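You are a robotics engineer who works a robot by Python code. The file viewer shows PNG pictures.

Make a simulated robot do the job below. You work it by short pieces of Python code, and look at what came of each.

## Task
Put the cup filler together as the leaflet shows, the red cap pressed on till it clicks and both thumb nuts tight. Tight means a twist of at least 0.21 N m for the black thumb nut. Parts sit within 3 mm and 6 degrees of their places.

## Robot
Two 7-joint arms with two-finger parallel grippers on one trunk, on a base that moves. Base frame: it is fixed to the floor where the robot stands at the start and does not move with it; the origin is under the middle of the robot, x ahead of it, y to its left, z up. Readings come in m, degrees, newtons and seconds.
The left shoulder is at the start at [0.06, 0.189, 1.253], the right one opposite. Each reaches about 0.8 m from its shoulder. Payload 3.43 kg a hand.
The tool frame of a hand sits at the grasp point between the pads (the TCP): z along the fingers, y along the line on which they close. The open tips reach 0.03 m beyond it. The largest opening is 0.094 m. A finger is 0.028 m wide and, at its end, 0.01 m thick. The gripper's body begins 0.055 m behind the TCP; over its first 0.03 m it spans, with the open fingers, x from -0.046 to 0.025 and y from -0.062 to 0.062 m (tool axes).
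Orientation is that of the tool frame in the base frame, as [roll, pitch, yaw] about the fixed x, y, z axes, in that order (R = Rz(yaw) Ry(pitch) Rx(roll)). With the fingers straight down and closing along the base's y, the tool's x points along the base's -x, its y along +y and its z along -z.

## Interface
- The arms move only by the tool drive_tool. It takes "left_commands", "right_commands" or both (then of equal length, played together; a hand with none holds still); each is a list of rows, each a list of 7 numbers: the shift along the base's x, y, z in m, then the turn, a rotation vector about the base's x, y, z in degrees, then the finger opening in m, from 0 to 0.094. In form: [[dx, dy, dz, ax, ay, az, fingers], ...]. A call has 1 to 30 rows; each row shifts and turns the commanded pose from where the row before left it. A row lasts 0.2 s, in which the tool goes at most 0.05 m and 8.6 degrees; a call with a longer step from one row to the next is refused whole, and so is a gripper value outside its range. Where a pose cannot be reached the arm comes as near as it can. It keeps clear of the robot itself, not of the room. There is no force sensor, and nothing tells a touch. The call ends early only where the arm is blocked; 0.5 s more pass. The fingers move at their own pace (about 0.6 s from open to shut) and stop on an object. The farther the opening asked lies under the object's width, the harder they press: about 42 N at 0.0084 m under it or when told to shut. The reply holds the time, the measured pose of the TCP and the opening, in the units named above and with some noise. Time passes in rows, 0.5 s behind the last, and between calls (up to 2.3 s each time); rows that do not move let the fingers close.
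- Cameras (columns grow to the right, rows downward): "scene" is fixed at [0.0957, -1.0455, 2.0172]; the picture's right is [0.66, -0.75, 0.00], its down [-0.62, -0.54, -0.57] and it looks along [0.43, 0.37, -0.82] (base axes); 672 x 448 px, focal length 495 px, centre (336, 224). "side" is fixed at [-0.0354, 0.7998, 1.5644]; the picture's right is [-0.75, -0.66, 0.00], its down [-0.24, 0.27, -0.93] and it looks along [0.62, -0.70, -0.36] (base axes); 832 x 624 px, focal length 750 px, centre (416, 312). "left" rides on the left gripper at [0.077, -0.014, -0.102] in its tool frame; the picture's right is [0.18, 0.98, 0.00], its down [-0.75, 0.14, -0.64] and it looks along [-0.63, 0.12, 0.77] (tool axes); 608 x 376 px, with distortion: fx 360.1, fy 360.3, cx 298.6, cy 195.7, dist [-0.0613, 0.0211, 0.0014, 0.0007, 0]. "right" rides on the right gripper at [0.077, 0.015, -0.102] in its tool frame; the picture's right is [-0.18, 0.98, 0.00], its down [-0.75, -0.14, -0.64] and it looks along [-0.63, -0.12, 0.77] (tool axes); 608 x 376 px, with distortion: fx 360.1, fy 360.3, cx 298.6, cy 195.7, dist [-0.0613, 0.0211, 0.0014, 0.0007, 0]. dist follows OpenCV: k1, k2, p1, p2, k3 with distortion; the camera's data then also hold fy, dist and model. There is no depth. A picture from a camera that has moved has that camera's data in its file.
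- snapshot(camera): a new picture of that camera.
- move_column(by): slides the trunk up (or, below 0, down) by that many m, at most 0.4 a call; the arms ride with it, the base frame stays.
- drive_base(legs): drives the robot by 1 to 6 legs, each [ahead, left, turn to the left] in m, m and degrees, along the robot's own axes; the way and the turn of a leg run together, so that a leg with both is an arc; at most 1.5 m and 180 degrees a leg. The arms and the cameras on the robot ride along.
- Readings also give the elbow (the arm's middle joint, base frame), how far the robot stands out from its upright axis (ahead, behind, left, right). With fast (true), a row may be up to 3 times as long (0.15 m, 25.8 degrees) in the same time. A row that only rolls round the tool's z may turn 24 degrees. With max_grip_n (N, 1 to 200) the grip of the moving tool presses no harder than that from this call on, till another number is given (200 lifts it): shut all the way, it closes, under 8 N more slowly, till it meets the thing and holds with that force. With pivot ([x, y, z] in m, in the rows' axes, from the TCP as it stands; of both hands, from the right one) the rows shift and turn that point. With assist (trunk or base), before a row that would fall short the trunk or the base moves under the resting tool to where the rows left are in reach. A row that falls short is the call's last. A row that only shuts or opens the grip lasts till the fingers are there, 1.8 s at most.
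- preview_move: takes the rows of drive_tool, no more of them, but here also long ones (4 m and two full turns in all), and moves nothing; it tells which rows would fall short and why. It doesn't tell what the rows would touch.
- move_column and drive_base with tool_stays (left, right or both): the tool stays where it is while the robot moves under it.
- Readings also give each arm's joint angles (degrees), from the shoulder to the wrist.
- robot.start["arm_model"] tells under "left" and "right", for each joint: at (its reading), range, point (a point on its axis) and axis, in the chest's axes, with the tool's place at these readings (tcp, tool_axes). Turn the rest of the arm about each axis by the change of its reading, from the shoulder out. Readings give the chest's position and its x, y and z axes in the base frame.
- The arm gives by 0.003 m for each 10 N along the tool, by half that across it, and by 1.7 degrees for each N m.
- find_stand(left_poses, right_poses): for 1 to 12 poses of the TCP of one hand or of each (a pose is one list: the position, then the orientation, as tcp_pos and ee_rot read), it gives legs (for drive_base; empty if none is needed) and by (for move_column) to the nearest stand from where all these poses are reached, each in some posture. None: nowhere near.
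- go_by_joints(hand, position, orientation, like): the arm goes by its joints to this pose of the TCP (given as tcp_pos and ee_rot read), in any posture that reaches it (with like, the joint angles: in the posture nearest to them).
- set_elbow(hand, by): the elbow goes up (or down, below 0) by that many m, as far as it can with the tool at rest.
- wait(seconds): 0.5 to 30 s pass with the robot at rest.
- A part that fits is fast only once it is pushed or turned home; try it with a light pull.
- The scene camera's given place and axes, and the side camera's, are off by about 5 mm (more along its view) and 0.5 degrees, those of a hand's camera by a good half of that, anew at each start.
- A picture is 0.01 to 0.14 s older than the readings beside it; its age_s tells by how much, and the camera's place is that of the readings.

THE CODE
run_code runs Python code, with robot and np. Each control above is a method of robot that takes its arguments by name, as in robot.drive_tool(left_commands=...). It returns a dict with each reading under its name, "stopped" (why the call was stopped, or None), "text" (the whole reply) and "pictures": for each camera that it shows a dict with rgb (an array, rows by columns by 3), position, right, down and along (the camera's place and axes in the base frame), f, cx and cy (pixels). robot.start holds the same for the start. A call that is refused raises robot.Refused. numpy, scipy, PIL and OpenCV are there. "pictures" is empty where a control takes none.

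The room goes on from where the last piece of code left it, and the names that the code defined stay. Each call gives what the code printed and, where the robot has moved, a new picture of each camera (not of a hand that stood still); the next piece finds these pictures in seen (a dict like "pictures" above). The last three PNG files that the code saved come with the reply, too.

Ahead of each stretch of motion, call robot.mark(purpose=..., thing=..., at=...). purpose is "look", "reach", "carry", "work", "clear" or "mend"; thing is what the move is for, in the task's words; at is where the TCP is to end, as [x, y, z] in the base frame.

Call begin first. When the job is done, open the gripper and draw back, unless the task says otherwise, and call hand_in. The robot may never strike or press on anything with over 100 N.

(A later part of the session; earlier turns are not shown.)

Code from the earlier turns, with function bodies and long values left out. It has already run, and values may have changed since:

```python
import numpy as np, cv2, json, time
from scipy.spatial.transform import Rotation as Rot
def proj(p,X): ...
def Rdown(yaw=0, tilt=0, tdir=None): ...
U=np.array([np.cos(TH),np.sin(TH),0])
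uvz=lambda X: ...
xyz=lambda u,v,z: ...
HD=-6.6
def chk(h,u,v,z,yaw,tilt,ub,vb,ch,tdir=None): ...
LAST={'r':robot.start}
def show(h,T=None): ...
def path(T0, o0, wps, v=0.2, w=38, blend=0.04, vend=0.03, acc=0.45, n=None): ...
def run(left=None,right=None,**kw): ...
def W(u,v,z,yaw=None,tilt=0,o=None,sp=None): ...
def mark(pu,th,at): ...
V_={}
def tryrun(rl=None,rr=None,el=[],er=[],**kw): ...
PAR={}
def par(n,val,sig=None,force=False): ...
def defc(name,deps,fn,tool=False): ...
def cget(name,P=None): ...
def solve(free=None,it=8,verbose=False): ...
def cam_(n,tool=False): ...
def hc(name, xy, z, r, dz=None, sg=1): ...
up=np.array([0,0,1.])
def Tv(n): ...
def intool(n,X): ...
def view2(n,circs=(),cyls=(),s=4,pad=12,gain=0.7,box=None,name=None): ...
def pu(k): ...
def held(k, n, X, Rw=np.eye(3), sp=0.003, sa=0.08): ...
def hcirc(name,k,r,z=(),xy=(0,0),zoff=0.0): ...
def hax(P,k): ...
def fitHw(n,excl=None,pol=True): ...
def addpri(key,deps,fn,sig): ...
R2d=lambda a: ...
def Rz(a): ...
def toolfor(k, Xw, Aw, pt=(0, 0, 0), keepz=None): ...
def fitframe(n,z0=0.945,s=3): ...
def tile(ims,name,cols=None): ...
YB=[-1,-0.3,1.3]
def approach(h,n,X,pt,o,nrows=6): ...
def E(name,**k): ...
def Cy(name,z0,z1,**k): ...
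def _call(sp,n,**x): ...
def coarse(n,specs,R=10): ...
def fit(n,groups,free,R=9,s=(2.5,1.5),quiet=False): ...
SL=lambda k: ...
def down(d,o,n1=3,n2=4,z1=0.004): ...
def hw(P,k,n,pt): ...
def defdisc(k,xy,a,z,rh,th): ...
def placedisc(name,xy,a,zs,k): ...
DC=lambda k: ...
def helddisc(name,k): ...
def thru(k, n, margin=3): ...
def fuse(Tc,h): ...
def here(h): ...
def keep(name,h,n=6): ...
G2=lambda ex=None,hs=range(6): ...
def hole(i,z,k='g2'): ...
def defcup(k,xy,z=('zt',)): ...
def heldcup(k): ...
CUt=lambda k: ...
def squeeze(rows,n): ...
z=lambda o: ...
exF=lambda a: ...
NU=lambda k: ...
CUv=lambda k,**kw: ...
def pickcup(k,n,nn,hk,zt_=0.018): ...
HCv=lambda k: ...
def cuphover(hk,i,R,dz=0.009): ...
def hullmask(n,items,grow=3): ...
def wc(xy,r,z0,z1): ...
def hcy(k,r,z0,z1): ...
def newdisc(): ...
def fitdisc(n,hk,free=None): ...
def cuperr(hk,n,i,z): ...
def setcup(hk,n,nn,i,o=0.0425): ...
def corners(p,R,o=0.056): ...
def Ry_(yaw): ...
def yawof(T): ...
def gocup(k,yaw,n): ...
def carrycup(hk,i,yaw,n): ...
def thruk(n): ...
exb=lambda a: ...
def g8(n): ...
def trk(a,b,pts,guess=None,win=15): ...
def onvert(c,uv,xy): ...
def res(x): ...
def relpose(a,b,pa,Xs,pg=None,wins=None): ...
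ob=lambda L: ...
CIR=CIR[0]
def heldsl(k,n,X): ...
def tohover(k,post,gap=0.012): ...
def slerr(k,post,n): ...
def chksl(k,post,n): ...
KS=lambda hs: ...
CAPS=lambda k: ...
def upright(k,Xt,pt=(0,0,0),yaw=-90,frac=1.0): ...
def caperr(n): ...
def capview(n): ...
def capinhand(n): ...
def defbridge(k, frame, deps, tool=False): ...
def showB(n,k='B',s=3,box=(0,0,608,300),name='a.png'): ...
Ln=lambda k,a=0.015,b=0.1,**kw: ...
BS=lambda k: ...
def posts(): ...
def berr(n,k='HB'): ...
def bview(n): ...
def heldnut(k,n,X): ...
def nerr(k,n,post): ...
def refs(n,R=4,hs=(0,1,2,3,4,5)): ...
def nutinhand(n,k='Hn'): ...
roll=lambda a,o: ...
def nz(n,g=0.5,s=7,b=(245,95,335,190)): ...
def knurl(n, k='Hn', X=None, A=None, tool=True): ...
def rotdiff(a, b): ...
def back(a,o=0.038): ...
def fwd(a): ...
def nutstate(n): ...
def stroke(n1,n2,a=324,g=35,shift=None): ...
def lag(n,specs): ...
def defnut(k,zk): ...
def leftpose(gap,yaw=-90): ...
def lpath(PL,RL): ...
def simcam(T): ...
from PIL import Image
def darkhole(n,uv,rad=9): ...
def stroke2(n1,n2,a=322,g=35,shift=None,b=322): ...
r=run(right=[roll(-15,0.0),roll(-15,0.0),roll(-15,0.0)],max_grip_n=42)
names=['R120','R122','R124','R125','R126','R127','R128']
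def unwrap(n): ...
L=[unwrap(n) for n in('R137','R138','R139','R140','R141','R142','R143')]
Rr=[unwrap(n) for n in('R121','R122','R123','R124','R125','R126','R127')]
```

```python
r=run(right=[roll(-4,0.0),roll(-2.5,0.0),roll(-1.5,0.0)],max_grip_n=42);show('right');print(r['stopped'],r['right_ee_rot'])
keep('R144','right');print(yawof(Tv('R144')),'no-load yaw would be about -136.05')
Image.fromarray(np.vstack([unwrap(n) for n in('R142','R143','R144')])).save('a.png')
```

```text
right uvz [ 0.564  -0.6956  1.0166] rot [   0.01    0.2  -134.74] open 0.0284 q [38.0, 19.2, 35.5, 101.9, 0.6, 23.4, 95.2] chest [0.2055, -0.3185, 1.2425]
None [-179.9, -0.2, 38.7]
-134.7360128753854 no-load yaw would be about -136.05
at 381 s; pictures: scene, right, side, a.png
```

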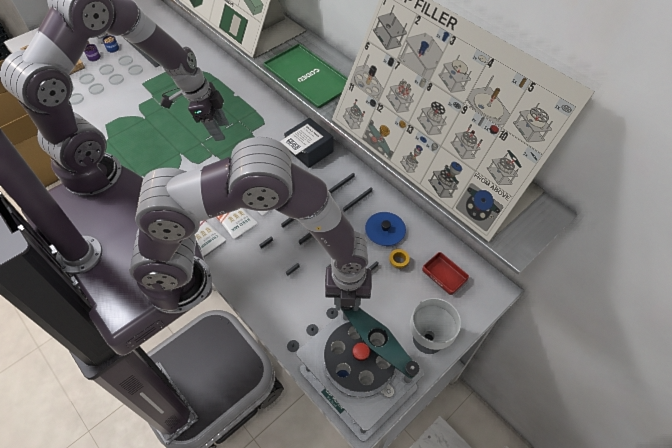

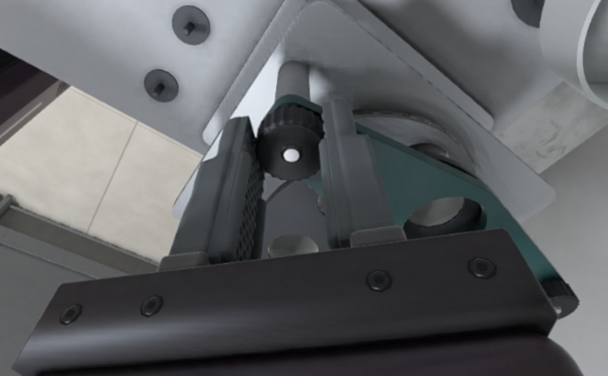

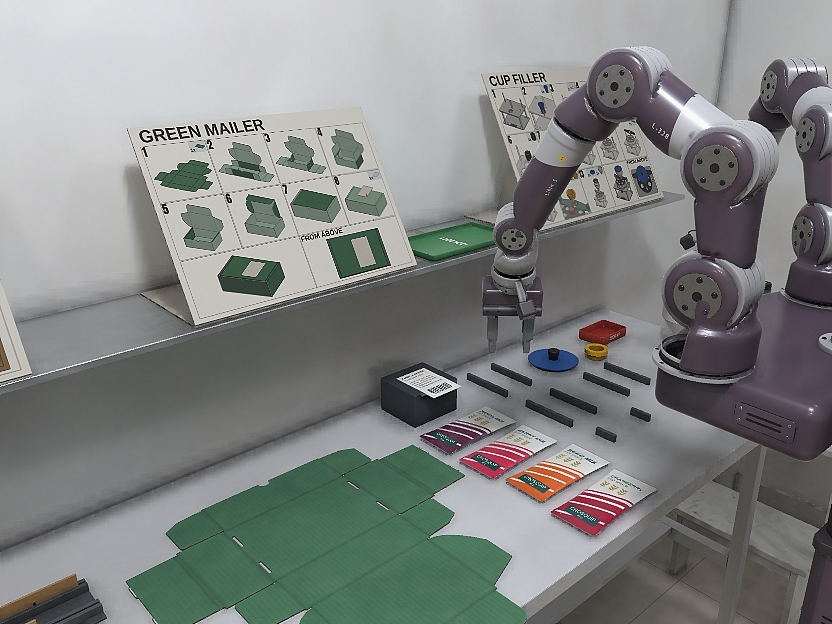

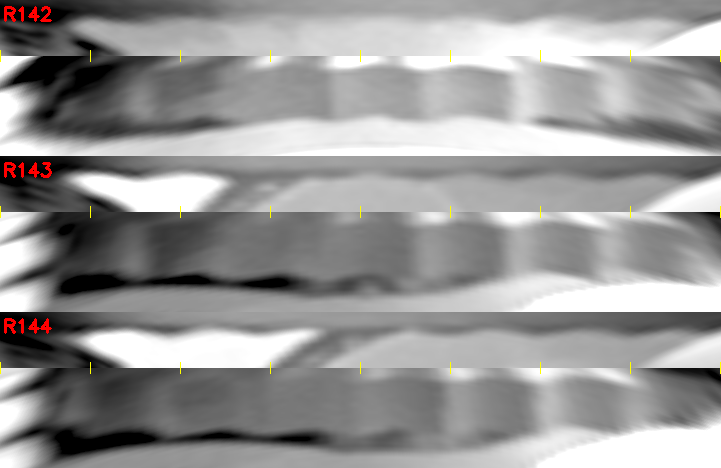

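```python
keep('L23','left');keep('S10','scene',8);keep('D7','side',8)
Xr=xyz(0.826,-0.636,0.815)
vis=[]
for n,p in V_.items():
    try:
        c=cam_(n);q=proj(c,Xr[None])[0];dv=Xr-np.array(c['position']);H,Wd=p['rgb'].shape[:2]
        if dv@np.array(c['along'])>0.6*np.linalg.norm(dv) and 15<q[0]<Wd-15 and 15<q[1]<H-15:
            px=np.clip(p['rgb'],0,255)[int(q[1])-12:int(q[1])+13,int(q[0])-12:int(q[0])+13].reshape(-1,3)
            fr=np.mean((px[:,0]-px[:,2]>50)&(px[:,1]-px[:,2]>30))
            if fr>0.15: vis.append((n,q.round(),round(np.linalg.norm(dv),2),round(np.degrees(np.arcsin(-dv[2]/np.linalg.norm(dv)))),round(fr,2)))
    except Exception as ex: pass
for v in vis: print(v)
print([k for k in PAR if 'y' in k.lower()][:30]); print([k for k in CIR if k[0] in 'yY'])
```

```text
('R0', array([225., 291.]), np.float64(0.9), 34, np.float64(0.99))
('S0', array([399., 259.]), np.float64(1.41), 59, np.float64(0.58))
('D0', array([596., 351.]), np.float64(1.88), 24, np.float64(0.57))
('R1', array([164., 262.]), np.float64(0.85), 36, np.float64(0.56))
('D1', array([596., 351.]), np.float64(1.88), 24, np.float64(0.54))
('R2', array([155., 293.]), np.float64(0.81), 32, np.float64(0.76))
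('R4', array([ 30., 250.]), np.float64(0.72), 9, np.float64(0.75))
('D4', array([596., 351.]), np.float64(1.88), 24, np.float64(0.25))
('R5', array([ 21., 260.]), np.float64(0.71), 7, np.float64(0.73))
('R6', array([ 20., 259.]), np.float64(0.71), 8, np.float64(0.73))
('R7', array([259., 163.]), np.float64(0.78), 20, np.float64(0.98))
('S1', array([399., 259.]), np.float64(1.41), 59, np.float64(0.6))
('L9', array([87., 90.]), np.float64(0.81), 24, np.float64(0.8))
('S2', array([399., 259.]), np.float64(1.41), 59, np.float64(0.58))
('R12', array([538., 349.]), np.float64(0.42), 21, np.float64(0.84))
('R13', array([537., 348.]), np.float64(0.42), 21, np.float64(0.74))
('R16', array([537., 342.]), np.float64(0.42), 22, np.float64(0.42))
('S3', array([399., 259.]), np.float64(1.41), 59, np.float64(0.58))
('S4', array([399., 259.]), np.float64(1.41), 59, np.float64(0.59))
('S5', array([399., 259.]), np.float64(1.41), 59, np.float64(0.57))
('D5', array([596., 351.]), np.float64(1.88), 24, np.float64(0.54))
('R28', array([501., 204.]), np.float64(0.23), 40, np.float64(1.0))
('S6', array([399., 259.]), np.float64(1.41), 59, np.float64(0.47))
('R29', array([521., 227.]), np.float64(0.22), 36, np.float64(1.0))
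('R30', array([523., 227.]), np.float64(0.22), 36, np.float64(0.82))
('L10', array([ 72., 138.]), np.float64(0.78), 17, np.float64(0.71))
('R53', array([563., 184.]), np.float64(0.45), 39, np.float64(0.9))
('R54', array([569., 190.]), np.float64(0.44), 38, np.float64(0.93))
('R54r', array([565., 190.]), np.float64(0.44), 38, np.float64(0.9))
('R57', array([366., 296.]), np.float64(0.51), 33, np.float64(1.0))
('R58', array([368., 303.]), np.float64(0.51), 32, np.float64(1.0))
('R58r', array([368., 303.]), np.float64(0.51), 32, np.float64(1.0))
('S7', array([399., 259.]), np.float64(1.41), 59, np.float64(0.42))
('D6', array([596., 351.]), np.float64(1.88), 24, np.float64(0.43))
('R96', array([587., 318.]), np.float64(0.41), 23, np.float64(1.0))
('S8', array([399., 259.]), np.float64(1.41), 59, np.float64(0.31))
('S9', array([399., 259.]), np.float64(1.41), 59, np.float64(0.36))
('R111', array([106., 222.]), np.float64(0.56), 39, np.float64(0.72))
('R112', array([ 97., 236.]), np.float64(0.54), 37, np.float64(0.72))
('R113', array([ 96., 241.]), np.float64(0.53), 36, np.float64(0.73))
('R114', array([ 94., 244.]), np.float64(0.53), 36, np.float64(0.81))
('R115', array([ 93., 245.]), np.float64(0.53), 36, np.float64(0.77))
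('R119', array([ 62., 230.]), np.float64(0.52), 35, np.float64(0.77))
('R121', array([ 61., 230.]), np.float64(0.52), 36, np.float64(0.74))
('R123', array([ 63., 231.]), np.float64(0.52), 36, np.float64(0.76))
('R125', array([ 63., 230.]), np.float64(0.52), 35, np.float64(0.76))
('R129', array([408., 251.]), np.float64(0.58), 39, np.float64(0.5))
('R130', array([408., 251.]), np.float64(0.58), 39, np.float64(0.53))
('R131', array([408., 251.]), np.float64(0.58), 39, np.float64(0.52))
('L23', array([126., 215.]), np.float64(0.74), 27, np.float64(0.84))
('S10', array([399., 259.]), np.float64(1.41), 59, np.float64(0.57))
('D7', array([596., 351.]), np.float64(1.88), 24, np.float64(0.59))
['p.yel']
[]
at 381 s; pictures: none, as the robot has not moved
```

```python
def crop(n,X,half,s,g=0.8):
    q=proj(cam_(n),X[None])[0];x0,y0=int(q[0])-half,int(q[1])-half
    im=np.clip(V_[n]['rgb'],0,255).astype(np.uint8);im=cv2.copyMakeBorder(im,200,200,200,200,cv2.BORDER_CONSTANT)
    p=im[y0+200:y0+200+2*half,x0+200:x0+200+2*half];p=cv2.resize((255*(p/255.)**g).astype(np.uint8),None,fx=s,fy=s,interpolation=cv2.INTER_CUBIC)
    cv2.putText(p,'%s %d,%d'%(n,x0,y0),(4,20),0,0.6,(255,0,255),2);return p
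Image.fromarray(np.vstack([np.hstack([crop('R28',Xr,80,4),crop('R29',Xr,80,4),crop('R12',Xr,40,8)]),np.hstack([crop('R57',Xr,40,8),crop('R111',Xr,40,8),crop('L23',Xr,40,8)])])).save('a.png')
```

```text
at 381 s; pictures: a.png
```

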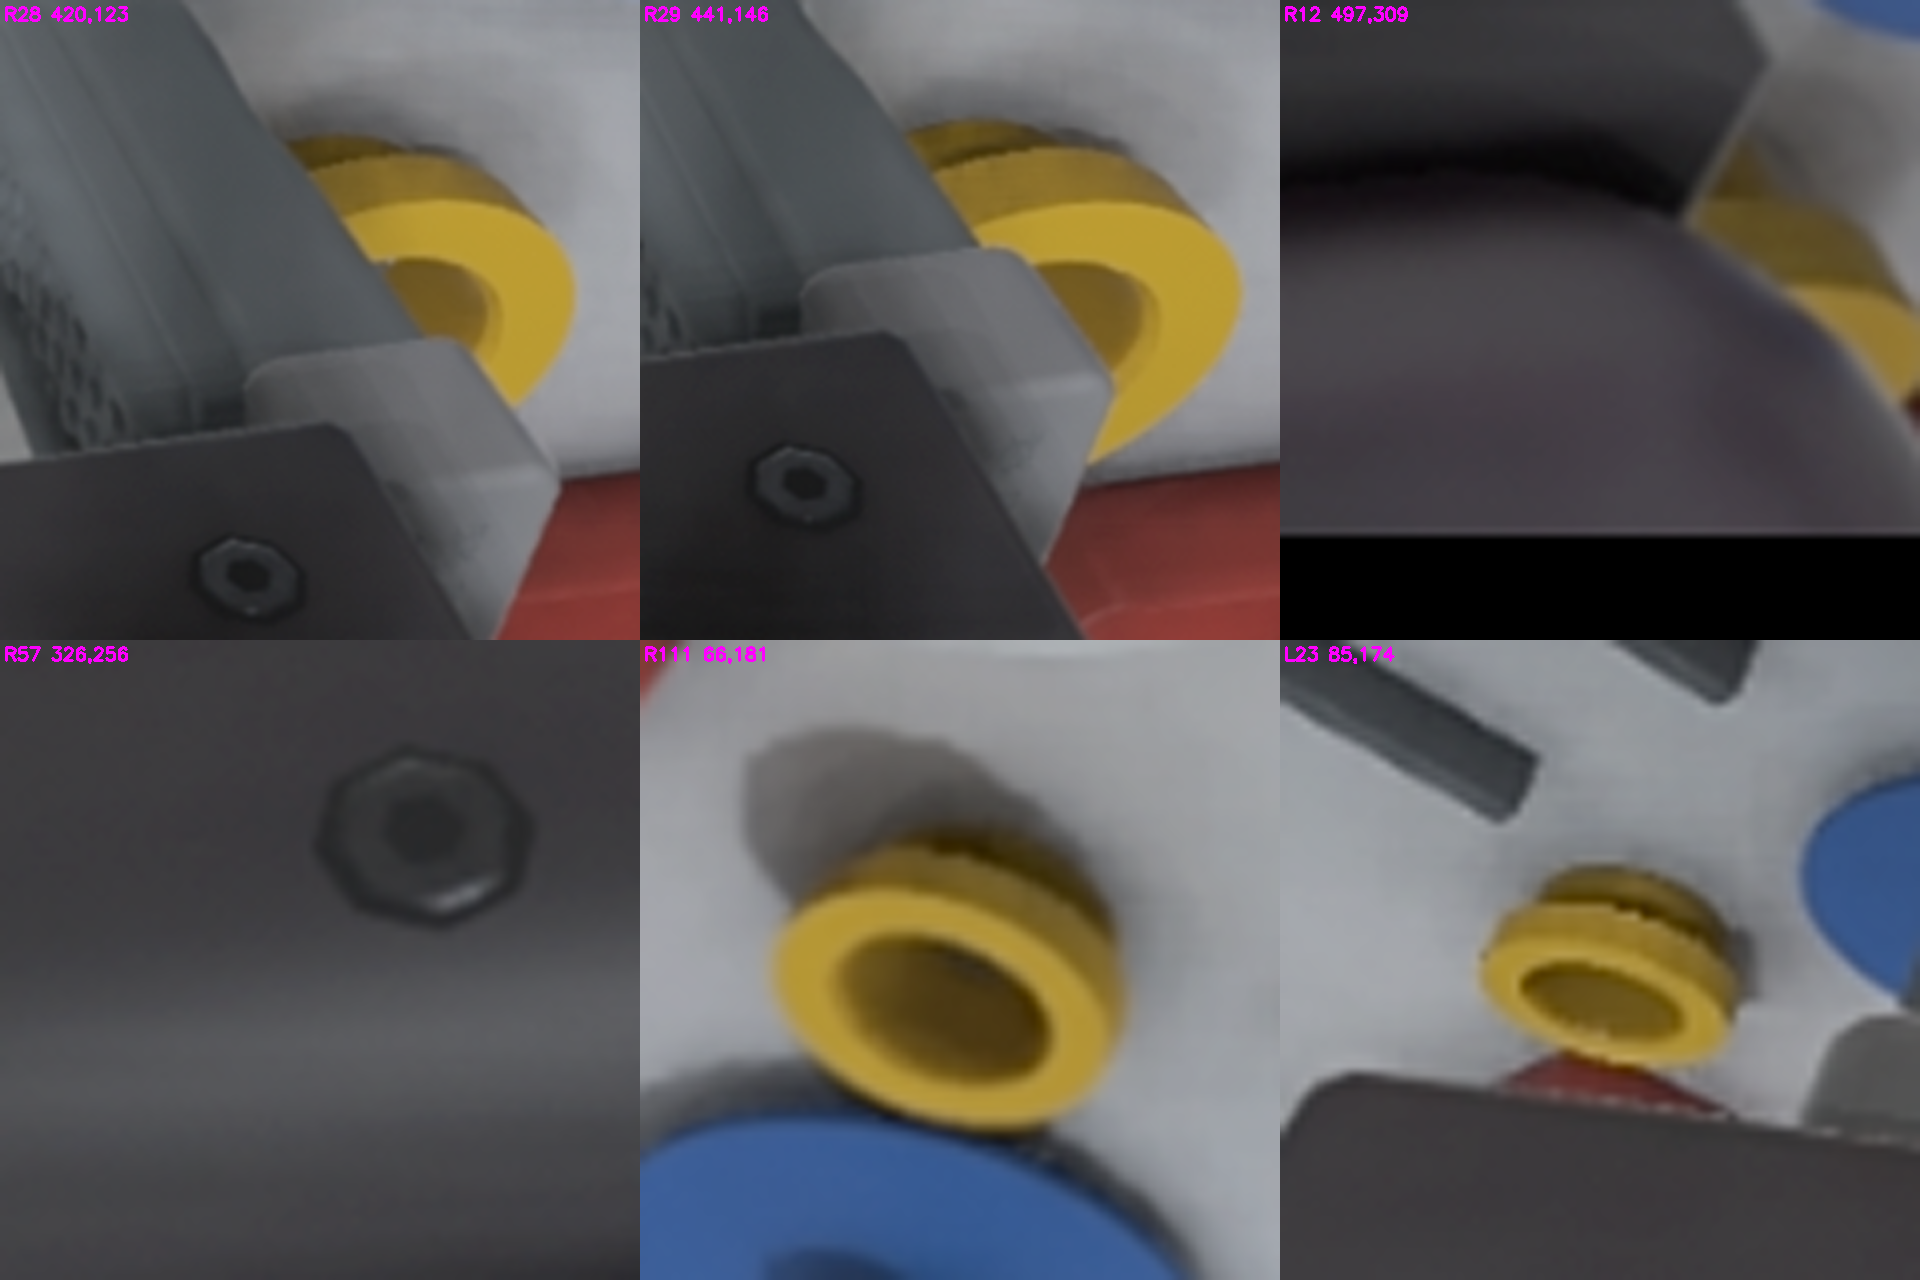

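```python
print([k for k in PAR if not k.startswith('vd.')])
print(PAR.get('zt'),PAR['p.yel'],uvz(np.r_[PAR['p.yel'][:2],0]))
print(CIR['hp.ti'][0],CIR['hp.cb'][0]); print({k:PAR[k] for k in PAR if k.startswith('hp')})
print(type(YB), YB)
```

```text
['cal.left', 'cal.right', 'cal.scene', 'cal.side', 't0', 't1', 't2', 't3', 't4', 't5', 't6', 't7', 't8', 't9', 't10', 't11', 't12', 't13', 't14', 't15', 't16', 't17', 't18', 't19', 't20', 't21', 't22', 't23', 't24', 't25', 't26', 't27', 't28', 't29', 't30', 't31', 't32', 't33', 't34', 't35', 't36', 't37', 't38', 't39', 't40', 't41', 't42', 't43', 't44', 't45', 't46', 't47', 't48', 't49', 't50', 't51', 't52', 't53', 't54', 't55', 't56', 't57', 't58', 't59', 't60', 't61', 't62', 't63', 't64', 't65', 't66', 't67', 't68', 't69', 't70', 't71', 't72', 't73', 't74', 't75', 't76', 't77', 't78', 't79', 't80', 't81', 't82', 't83', 't84', 't85', 't86', 't87', 't88', 't89', 't90', 't91', 't92', 't93', 't94', 't95', 't96', 't97', 't98', 't99', 't100', 't101', 't102', 't103', 't104', 't105', 't106', 't107', 't108', 't109', 't110', 't111', 't112', 't113', 't114', 't115', 't116', 't117', 't118', 't119', 't120', 't121', 't122', 't123', 't124', 't125', 't126', 't127', 't128', 't129', 't130', 't131', 't132', 't133', 't134', 'p.cupA', 'p.cupB', 'p.brass', 'p.spacer', 'p.sl1', 'p.sl2', 'p.brL', 'p.brR', 'p.brC', 'p.wC', 'p.wH', 'p.wT', 'p.gC', 'p.kC', 'p.yel', 'p.cupC', 'p.cupD', 'p.postLt', 'p.postRt', 'p.sht', 'p.cupE', 'tip', 'bolt', 'zt', 'cup.h', 'cup.ro', 'cup.ri', 'cupA', 'cupB', 'cupC', 'cupD', 'cupE', 'cupF', 'ch', 'ch.h', 'ch.ro', 'ch.ri', 'ch.rb', 'nut2', 'nut.h', 'nut.ro', 'nut.ri', 'cupF2', 'zd', 'out', 'out.r', 'sh', 'sh.r', 'pL', 'pR', 'post.r', 'pin', 'pin.r', 'sh.h', 'post.h', 'pin.h', 'Hch', 'w', 'w.o', 'w.t', 'w.z', 'w.R', 'w.rc',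 'w.ro', 'w.rt', 'w.th', 'w.nth', 'Hw', 'fa', 'pcr', 'pv', 'pu', 'pinv', 'sh.rt', 'post.rt', 'br', 'br.z', 'br.ro', 'br.ri', 'br.zb', 'sl1', 'sl.z', 'sl.ro', 'sl.ri', 'sl2', 'w2', 'w2.a', 'br.L', 'Hb', 'g', 'g.a', 'g.z', 'g.R', 'g.rc', 'g.rh', 'g.nth', 'k', 'k.a', 'k.z', 'k.R', 'k.rc', 'k.rh', 'k.nth', 'Hg', 'b2', 'sp', 'sp.h', 'sp.ro', 'sp.ri', 'g2', 'g2.a', 'g.th', 'Hs', 'HF', 'cup.c', 'cup.nc', 'cup.rt', 'HC', 'g3', 'g3.a', 'hp', 'hp.z', 'hp.ro', 'hp.ri', 'hp.zc', 'HB2', 'g4', 'g4.a', 'HA', 'g5', 'g5.a', 'HE', 'g6', 'g6.a', 'HD_', 'g7', 'g7.a', 'k.nl', 'Hk', 'ct', 'ct.a', 'c0', 'c1', 'c2', 'c3', 'c4', 'c5', 'Hk2', 'sl.rt', 'sl.len', 'Hl', 'slR', 'slR.z', 'Hm', 'K', 'K.z', 'K.a', 'cap', 'cap.zr', 'cap.rr', 'cap.zb', 'cap.rb', 'cap.zl', 'cap.rl', 'Hr', 'Hr0', 'HrR91', 'HrR92', 'HrR93', 'HrR94', 'HrR95', 'B', 'B.a', 'B.z', 'B.nth', 'B.rc', 'B.re', 'B.L', 'B.off', 'B.w0', 'B.w1', 'HB', 'HBR100', 'HBR101', 'HBR102', 'HBR103', 'HBR104', 'HBR105', 'HBR106', 'B2', 'B2.a', 'B2.z', 'nut1', 'n1.z', 'Hn', 'HnR113', 'HnR114', 'HnR115', 'Hq', 'tipz', 'nut.rf', 'Hl2', 'nut.rk', 'n2.z', 'nut.hk']
[0.7993] [ 0.7494 -0.7261  0.8227] [ 0.8279 -0.6352  0.    ]
['hp', 'hp.ri', 'hp.z'] ['hp', 'hp.ro', 'hp.zc']
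{'hp': array([ 0.6155, -0.9218]), 'hp.z': array([0.9214]), 'hp.ro': array([0.0579]), 'hp.ri': array([0.0548]), 'hp.zc': array([0.885])}
<class 'list'> [-1, -0.3, 1.3]
at 381 s; pictures: none, as the robot has not moved
```

```python
par('y',PAR['p.yel'][:2].copy(),[0.01,0.01],force=True);par('y.z',np.array([0.8235]),[0.005],force=True)
par('y.ro',np.array([0.029]),[0.003],force=True);par('y.ri',np.array([0.0185]),[0.003],force=True);par('y.zf',np.array([0.8135]),[0.005],force=True);par('y.rb',np.array([0.022]),[0.003],force=True)
hc('y.to','y','y.z','y.ro');hc('y.ti','y','y.z','y.ri');hc('y.fb','y','y.zf','y.ro');hc('y.b','y','zt','y.rb')
ims=[]
def ov(n,circs,X,half,s,g=0.8):
    p=crop(n,X,half,s,g);q0=proj(cam_(n),X[None])[0];x0,y0=int(q0[0])-half,int(q0[1])-half
    for cn in circs:
        Xc,A,r=cget(cn)[:3] if False else cget(cn)
    return p
print(cget('y.to'))
for n in ('R28','R111','L23'):
    q=proj(cam_(n),Xr[None])[0];h=80 if n=='R28' else 36
    view2(n,['y.to','y.ti','y.fb','y.b'],[],s=640//(2*h),box=(int(q[0]-h),int(q[1]-h),int(q[0]+h),int(q[1]+h)),name=n+'.png')
```

```text
(array([ 0.7494, -0.7261,  0.8235]), 0.029, None)
at 381 s; pictures: R28.png, R111.png, L23.png
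```

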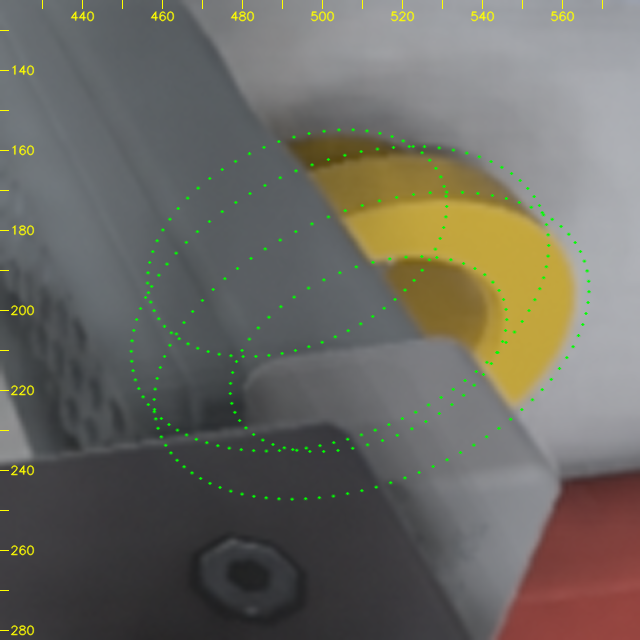

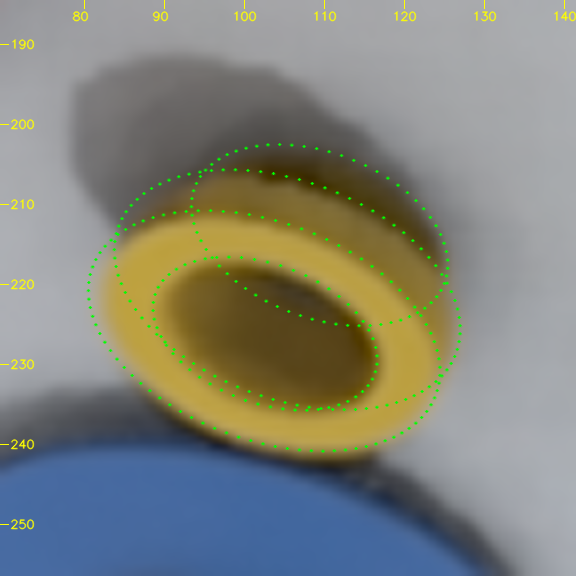

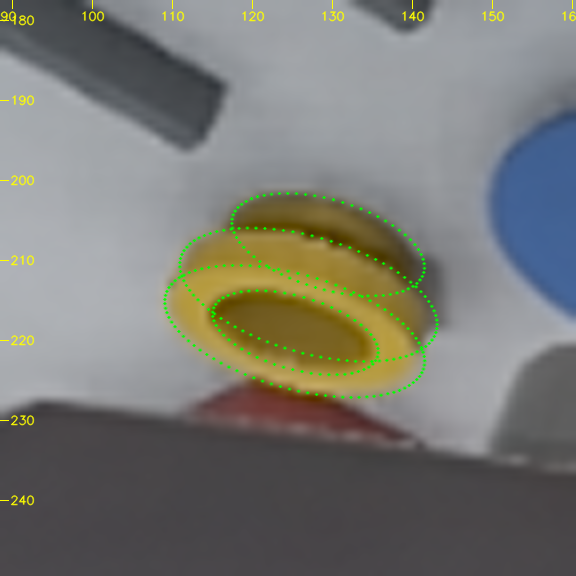

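```python
YS=[E('y.to',arc=(0,55),thr=3),E('y.ti',thr=3),E('y.fb',arc=(0,35),thr=2)]
for n in ('R111','R112','L23','R129'):
    try: fit(n,[YS],['y','y.z','y.ro','y.ri','y.zf'] if n!='R111' else ['y','y.ro','y.ri'],R=3)
    except Exception as ex: print(n,ex)
solve(['y','y.z','y.ro','y.ri','y.zf','vd.L23','vd.R129','vd.R111','vd.R112'])
print(uvz(np.r_[PAR['y'],PAR['y.z']]),PAR['y.ro'],PAR['y.ri'],PAR['y.zf'])
for ch in (1.2425,1.30):
  print('chest',ch)
  for a in [(0.828,-0.635,0.846,0,10),(0.828,-0.635,0.885,0,10),(0.828,-0.635,0.846,0,15),(0.828,-0.635,0.885,0,15),(0.564,-0.7956,1.02,0,10),(0.564,-0.7956,1.05,0,10),(0.564,-0.7956,1.05,0,15)]:
    print(a,chk('right',*a,0.241,-0.296,ch))
```

```text
R111 [[0.0, 0.5]] {'y.to': (18, 0.13), 'y.ti': (36, 0.48), 'y.fb': (11, 0.17)}
R112 [[0.0, 0.0]] {'y.to': (18, 0.1), 'y.ti': (38, 0.53), 'y.fb': (11, 0.11)}
L23 [[1.0, -1.0]] {'y.to': (14, 0.11), 'y.ti': (27, 0.31), 'y.fb': (9, 0.13)}
R129 [[-3.0, -3.0]] {}
[ 0.8268 -0.6349  0.8243] [0.0279] [0.0179] [0.8144]
chest 1.2425
(0.828, -0.635, 0.846, 0, 10) ([17, 79, 15, 46, 6, 31, -22], np.float64(0.0), 'elb', array([ 0.6 , -0.58,  1.23]), 'wr', array([ 0.79, -0.63,  1.05]))
(0.828, -0.635, 0.885, 0, 10) ([17, 71, 17, 51, 6, 32, -22], np.float64(0.0), 'elb', array([ 0.6 , -0.57,  1.27]), 'wr', array([ 0.79, -0.63,  1.09]))
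(0.828, -0.635, 0.846, 0, 15) ([18, 74, 20, 49, 12, 23, -28], np.float64(0.0), 'elb', array([ 0.59, -0.58,  1.24]), 'wr', array([ 0.77, -0.63,  1.04]))
(0.828, -0.635, 0.885, 0, 15) ([18, 67, 22, 54, 11, 24, -28], np.float64(0.0), 'elb', array([ 0.59, -0.58,  1.28]), 'wr', array([ 0.77, -0.63,  1.08]))
(0.564, -0.7956, 1.02, 0, 10) ([54, 25, 35, 90, 19, 25, -71], np.float64(0.0), 'elb', array([ 0.43, -0.66,  1.44]), 'wr', array([ 0.53, -0.8 ,  1.22]))
(0.564, -0.7956, 1.05, 0, 10) ([54, 21, 33, 92, 17, 29, -68], np.float64(0.0), 'elb', array([ 0.42, -0.65,  1.46]), 'wr', array([ 0.53, -0.8 ,  1.25]))
(0.564, -0.7956, 1.05, 0, 15) ([56, 18, 38, 91, 28, 27, -80], np.float64(0.0), 'elb', array([ 0.41, -0.65,  1.46]), 'wr', array([ 0.51, -0.8 ,  1.25]))
chest 1.3
(0.828, -0.635, 0.846, 0, 10) ([17, 94, 8, 36, 6, 33, -21], np.float64(0.0), 'elb', array([ 0.59, -0.57,  1.22]), 'wr', array([ 0.79, -0.63,  1.05]))
(0.828, -0.635, 0.885, 0, 10) ([17, 83, 13, 43, 6, 31, -22], np.float64(0.0), 'elb', array([ 0.6 , -0.58,  1.27]), 'wr', array([ 0.79, -0.63,  1.09]))
(0.828, -0.635, 0.846, 0, 15) ([18, 88, 14, 40, 11, 24, -28], np.float64(0.0), 'elb', array([ 0.59, -0.58,  1.24]), 'wr', array([ 0.77, -0.63,  1.04]))
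(0.828, -0.635, 0.885, 0, 15) ([18, 78, 19, 46, 12, 23, -28], np.float64(0.0), 'elb', array([ 0.59, -0.58,  1.28]), 'wr', array([ 0.77, -0.63,  1.08]))
(0.564, -0.7956, 1.02, 0, 10) ([54, 27, 49, 78, 22, 22, -74], np.float64(0.0), 'elb', array([ 0.44, -0.67,  1.45]), 'wr', array([ 0.53, -0.8 ,  1.22]))
(0.564, -0.7956, 1.05, 0, 10) ([54, 31, 31, 93, 23, 21, -75], np.float64(0.0), 'elb', array([ 0.44, -0.68,  1.48]), 'wr', array([ 0.53, -0.8 ,  1.25]))
(0.564, -0.7956, 1.05, 0, 15) ([56, 25, 41, 88, 36, 21, -89], np.float64(0.0), 'elb', array([ 0.43, -0.67,  1.48]), 'wr', array([ 0.51, -0.8 ,  1.25]))
at 381 s; pictures: none, as the robot has not moved
```

```python
T=here('right');p0=T[:3,3];yu=uvz(np.r_[PAR['y'],0])
Rg=Rdown(0+HD,10);print(np.round(Rg,3))
Xc=np.r_[PAR['y'],0.8215];Xg=Xc-Rg[:,2]*0.0269;print(uvz(Xg))
Xh=Xg-Rg[:,2]*0.027
rows=[z(0.044),z(0.044)]+path(T,0.044,[(p0+up*0.028,None,0.044),W(0.66,-0.67,1.01,-75,4,0.06),W(0.765,-0.645,0.915,-20,9,0.072),(Xh,Rg,0.072)],v=0.2,w=40,blend=0.025)
print(len(rows),uvz(Xh))
mark('reach','yellow ring',Xg)
tryrun(None,rows);print(LAST['r']['stopped'],LAST['r']['right_elbow'] if 'right_elbow' in LAST['r'] else '')
keep('R145','right')
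view2('R145',['y.to','y.ti','y.fb','y.b'],[],s=4,box=(170,10,430,220),name='a.png')
```

```text
[[-0.978  0.115  0.172]
 [ 0.113  0.993 -0.02 ]
 [-0.174  0.    -0.985]]
[ 0.8222 -0.6349  0.848 ]
22 [ 0.8175 -0.6349  0.8746]
right uvz [ 0.8181 -0.6341  0.8737] rot [  0.15 -10.21  -1.09] open 0.0712 q [16.6, 70.4, 18.4, 52.1, 6.2, 29.4, -21.5] chest [0.2061, -0.3182, 1.2425]
None [0.5206, -0.6363, 1.2652]
at 386 s; pictures: scene, right, side, a.png
```

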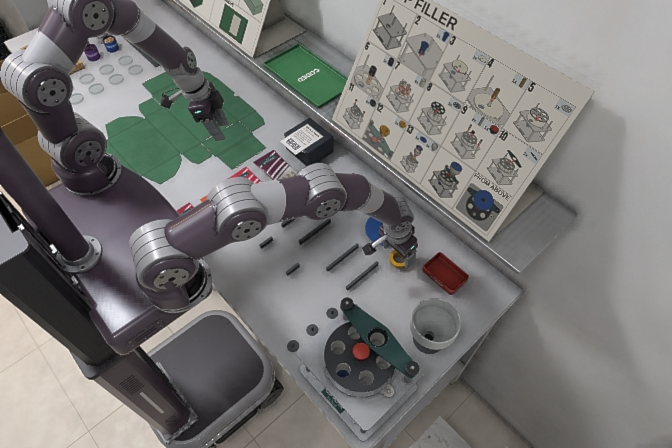

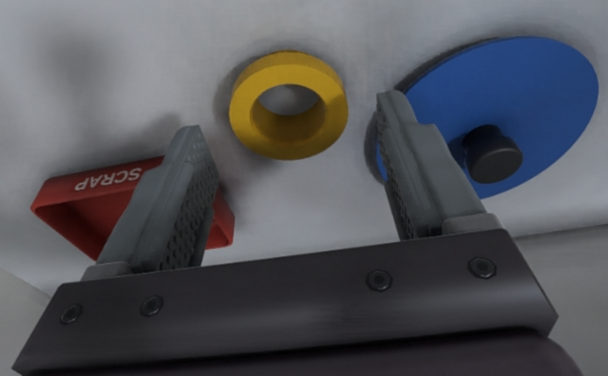

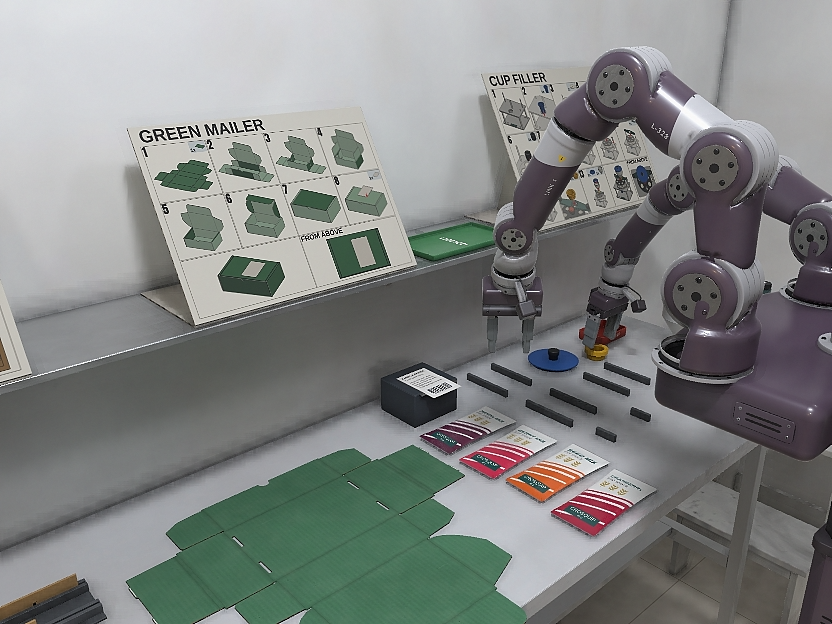

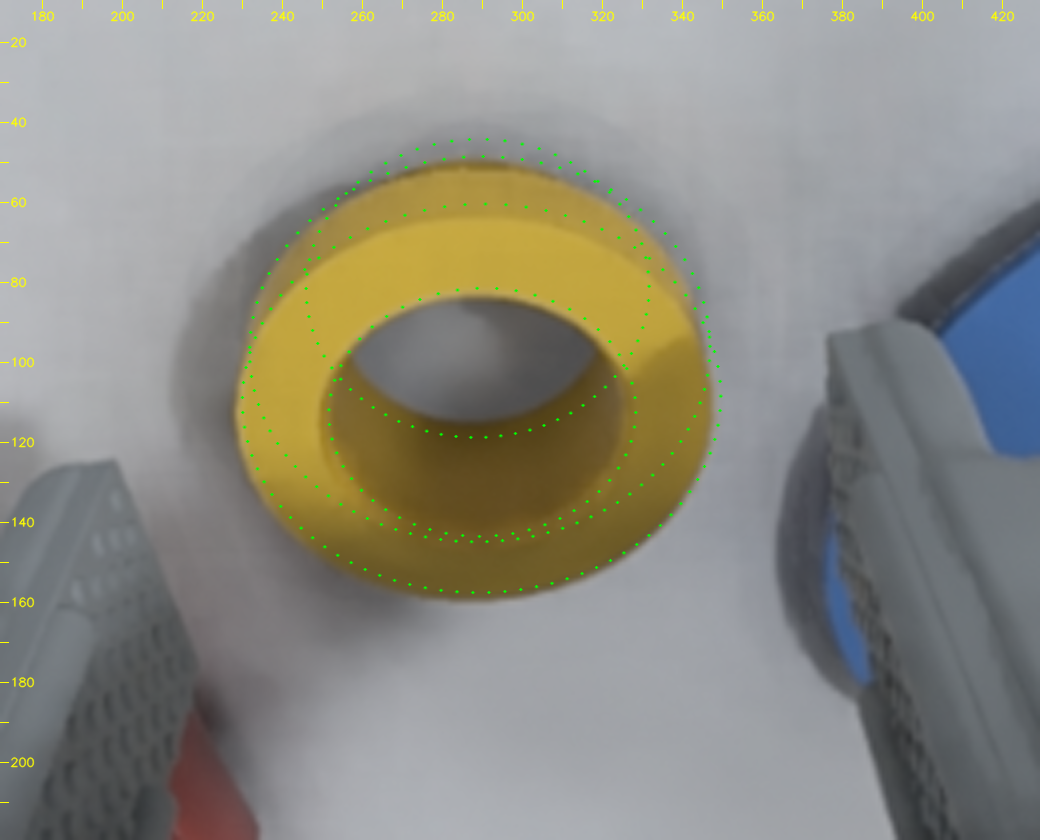

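```python
par('y.rbi',np.array([0.017]),[0.003],force=True);hc('y.bi','y','zt','y.rbi')
fit('R145',[[E('y.to',arc=(0,55),thr=3),E('y.ti',arc=(0,75),thr=3),E('y.to',arc=(180,70),thr=3)][:2]],['y'],R=5)
defc if False else None
CIR['y.to2']=CIR['y.to']
fit('R145',[[E('y.to',arc=(0,55),thr=3),E('y.ti',arc=(0,75),thr=3),E('y.to2',arc=(180,70),thr=3),E('y.fb',arc=(0,50),thr=2)]],['y','y.z','y.ro','y.ri','y.zf','vd.R145','vd.L23','vd.R111','vd.R112'],R=2)
fit('R145',[[E('y.bi',arc=(180,40),thr=2)]],['y.rbi'],R=4)
print(uvz(np.r_[PAR['y'],PAR['y.z']]),[(k,PAR[k]) for k in('y.ro','y.ri','y.zf','y.rbi')],PAR['vd.R145'])
print(intool('R145',np.r_[PAR['y'],PAR['y.z']]))
view2('R145',['y.to','y.ti','y.fb','y.b','y.bi'],[],s=6,box=(210,30,370,170),name='a.png')
Image.fromarray(crop('R145',xyz(0.873,-0.533,0.815),130,4)).save('b.png')
```

```text
R145 [[-1.5, 2.5]] {'y.to': (44, 1.07), 'y.ti': (47, 0.52)}
R145 [[0.0, 0.5]] {'y.to': (49, 0.13), 'y.ti': (50, 0.19), 'y.to2': (63, 0.12), 'y.fb': (42, 0.31)}
R145 [[0.0, 1.5]] {'y.bi': (23, 0.08)}
[ 0.8266 -0.6354  0.8247] [('y.ro', array([0.0277])), ('y.ri', array([0.0183])), ('y.zf', array([0.8148])), ('y.rbi', array([0.0179]))] [ 0.0008  0.0003  0.0006 -0.0002  0.0002  0.    ]
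[-0.0005 -0.0015  0.0491]
at 386 s; pictures: a.png, b.png
```

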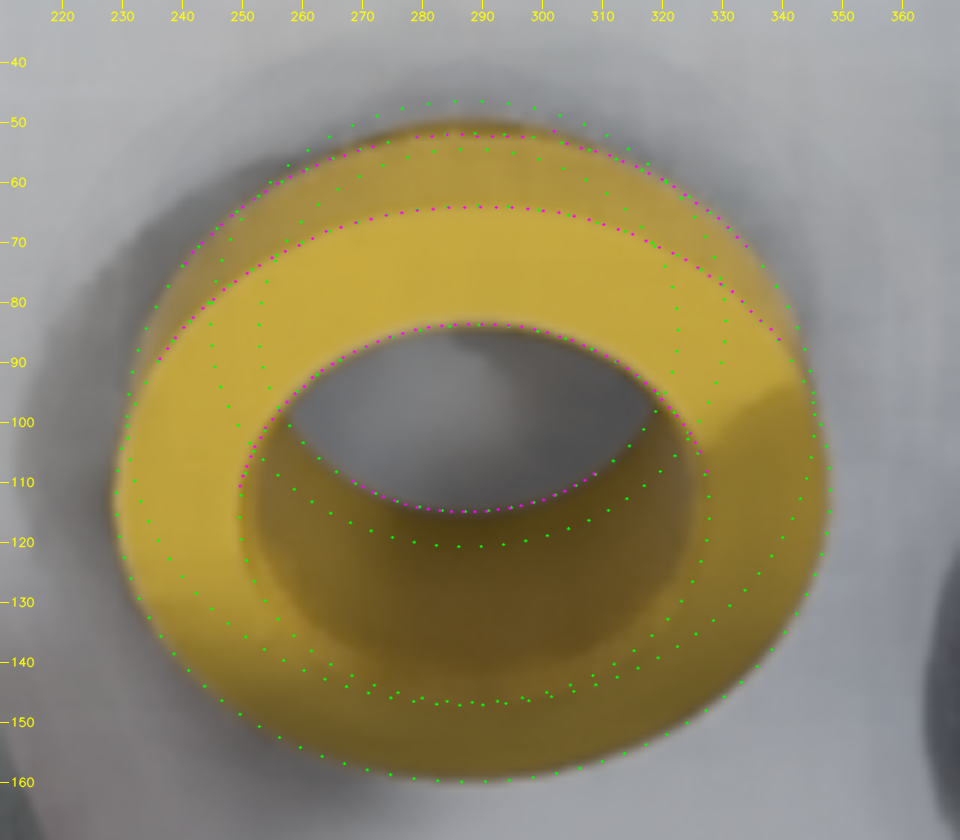

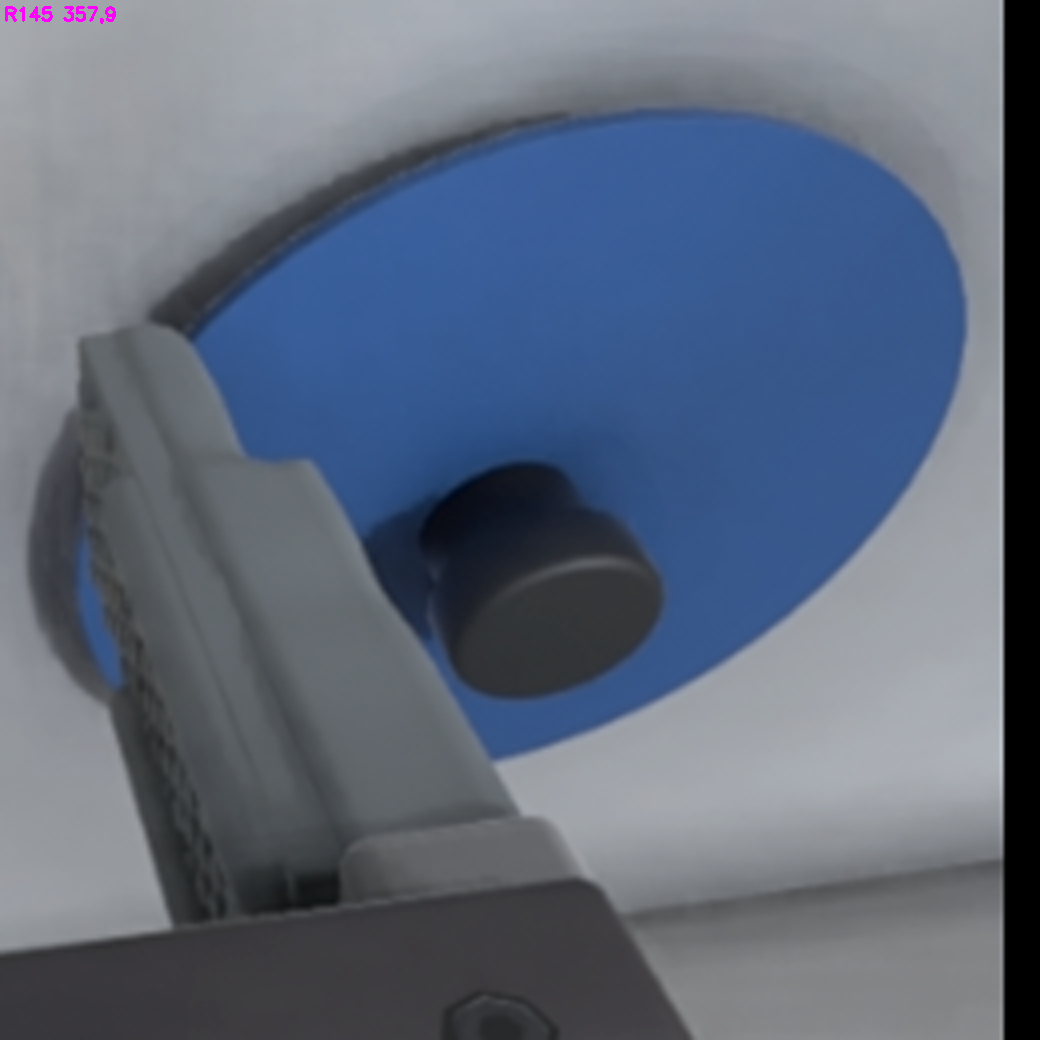

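```python
Xy=np.r_[PAR['y'],PAR['y.z']]
rows=approach('right','R145',Xy,(0,0,0.0238),0.068,4)+[z(0.0)]
r=run(right=rows,max_grip_n=25);show('right');print(r['stopped'])
keep('R146','right');print(intool('R146',Xy))
view2('R146',['y.to','y.ti','y.fb','y.bi'],[],s=5,box=(190,40,390,230),name='a.png')
```

```text
right uvz [ 0.8239 -0.6351  0.8487] rot [ 0.3  -9.9  -1.19] open 0.055 q [16.6, 75.7, 16.3, 47.6, 5.9, 31.0, -21.2] chest [0.2069, -0.3174, 1.2371]
None
[ 0.0015 -0.0003  0.0241]
at 388 s; pictures: scene, right, side, a.png
```

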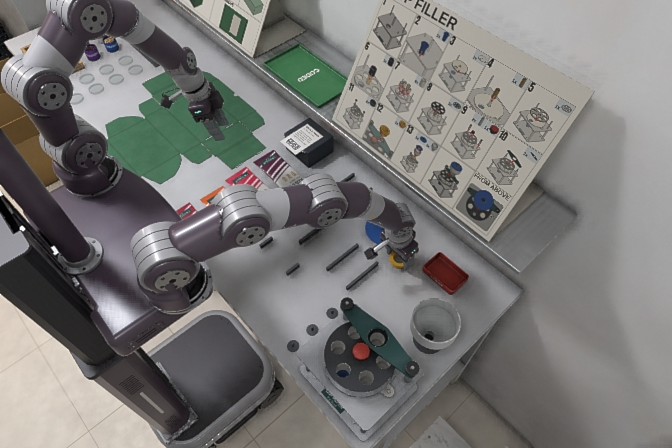

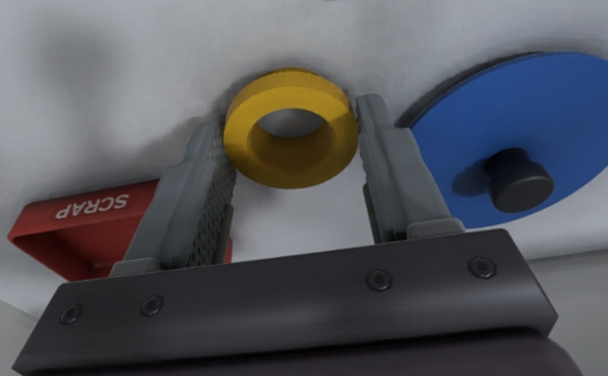

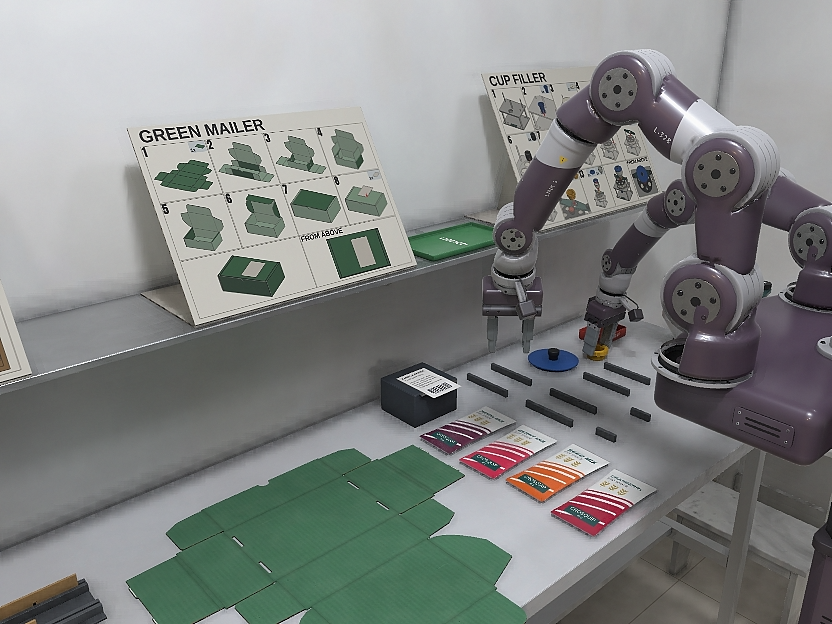

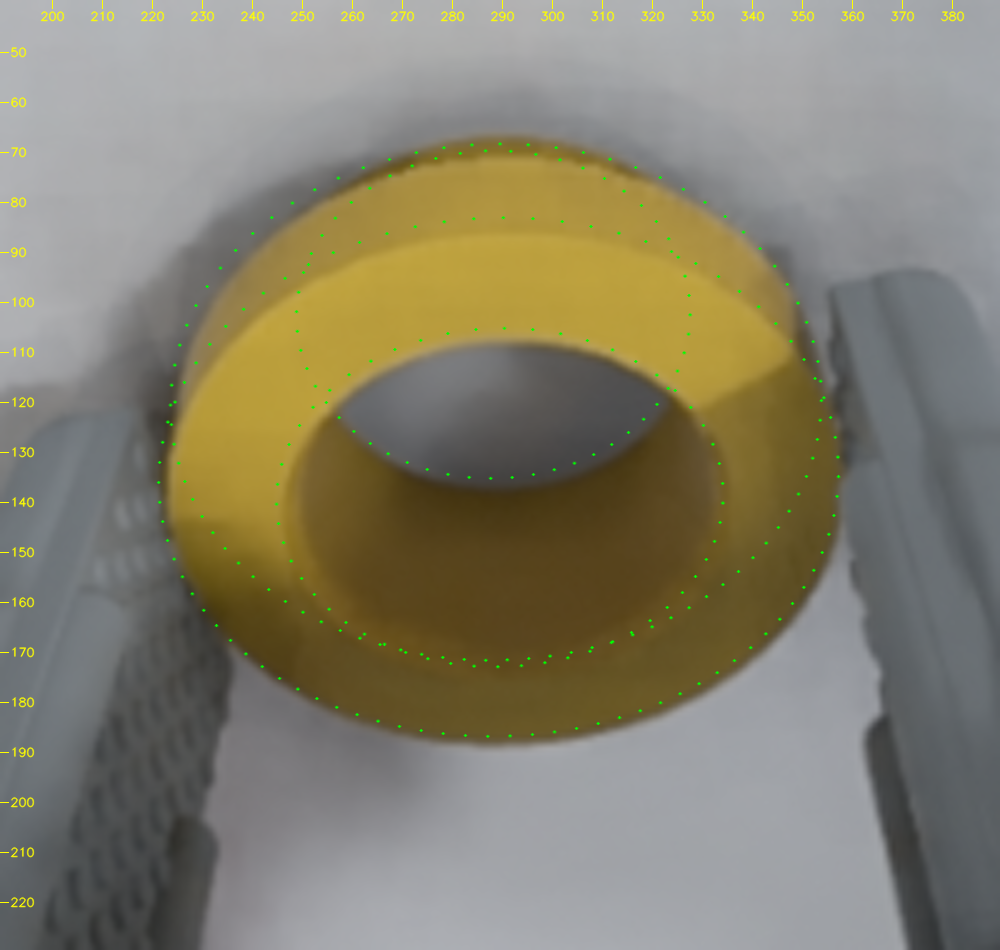

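```python
held('Hy','R146',Xy,np.eye(3),0.002,0.02)
par('y.nf',np.array([-0.0099]),[0.0005],force=True);par('y.nb',np.array([-0.0254]),[0.0007],force=True)
hcirc('Hy.to','Hy','y.ro');hcirc('Hy.to2','Hy','y.ro');hcirc('Hy.ti','Hy','y.ri');hcirc('Hy.fb','Hy','y.ro','y.nf');hcirc('Hy.bi','Hy','y.rbi','y.nb')
HY=[E('Hy.to',arc=(0,55),thr=3),E('Hy.ti',arc=(0,70),thr=3),E('Hy.to2',arc=(180,60),thr=3),E('Hy.fb',arc=(0,50),thr=2),E('Hy.bi',arc=(180,35),thr=2)]
fit('R146',[HY[:3]],['Hy'],R=4);fit('R146',[HY],['Hy'],R=1);print(PAR['Hy'])
XB=np.r_[PAR['B2'][:2],PAR['B2.z']];print(uvz(XB))
def ringpose(gap,yaw=0):
    A=hax(PAR,'Hy');R0=Rdown(yaw+HD,10);ax=np.cross(R0@A[:,2],up);R=Rot.from_rotvec(ax).as_matrix()@R0
    return XB+up*gap-R@(PAR['Hy'][:3]+A@np.array([0,0,PAR['y.nb'][0]])),R
Xh,Rh=ringpose(0.012);print(uvz(Xh))
T=here('right');p0=T[:3,3]
rows=path(T,0.0,[(p0+up*0.03-U*0.006,None,0.0),W(0.765,-0.645,0.92,0,10,0.0),W(0.675,-0.705,1.035,0,10,0.0),(xyz(0.595,-0.78,1.066),Rh,0.0),(Xh+up*0.014,Rh,0.0),(Xh,Rh,0.0)],v=0.2,w=35,blend=0.02)
print(len(rows))
mark('carry','yellow ring into the big hole of the green bridge',ringpose(-0.0155)[0])
tryrun(None,rows,max_grip_n=25);print(LAST['r']['stopped'])
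keep('R147','right')
view2('R147',['Hy.to','Hy.ti','Hy.fb','Hy.bi','B2.c','K.rim','hp.ti']+['K.h%d'%i for i in range(6)],[],s=3,box=(0,0,608,376),name='a.png')
```

```text
R146 [[1.5, 2.0]] {'Hy.to': (49, 0.17), 'Hy.ti': (53, 0.32), 'Hy.to2': (51, 0.09)}
R146 [[0.0, 0.0]] {'Hy.to': (49, 0.17), 'Hy.ti': (53, 0.32), 'Hy.to2': (51, 0.09), 'Hy.fb': (45, 0.14), 'Hy.bi': (23, 0.05)}
[ 0.0004  0.0001  0.0239 -0.0004  0.001 ]
[ 0.564  -0.7956  0.9827]
[ 0.5603 -0.7959  1.0437]
13
right uvz [ 0.5598 -0.7969  1.0438] rot [  0.11 -10.19  -0.07] open 0.055 q [53.5, 21.1, 32.9, 91.5, 17.1, 29.5, -68.8] chest [0.2064, -0.3177, 1.2341]
None
at 391 s; pictures: scene, right, side, a.png
```

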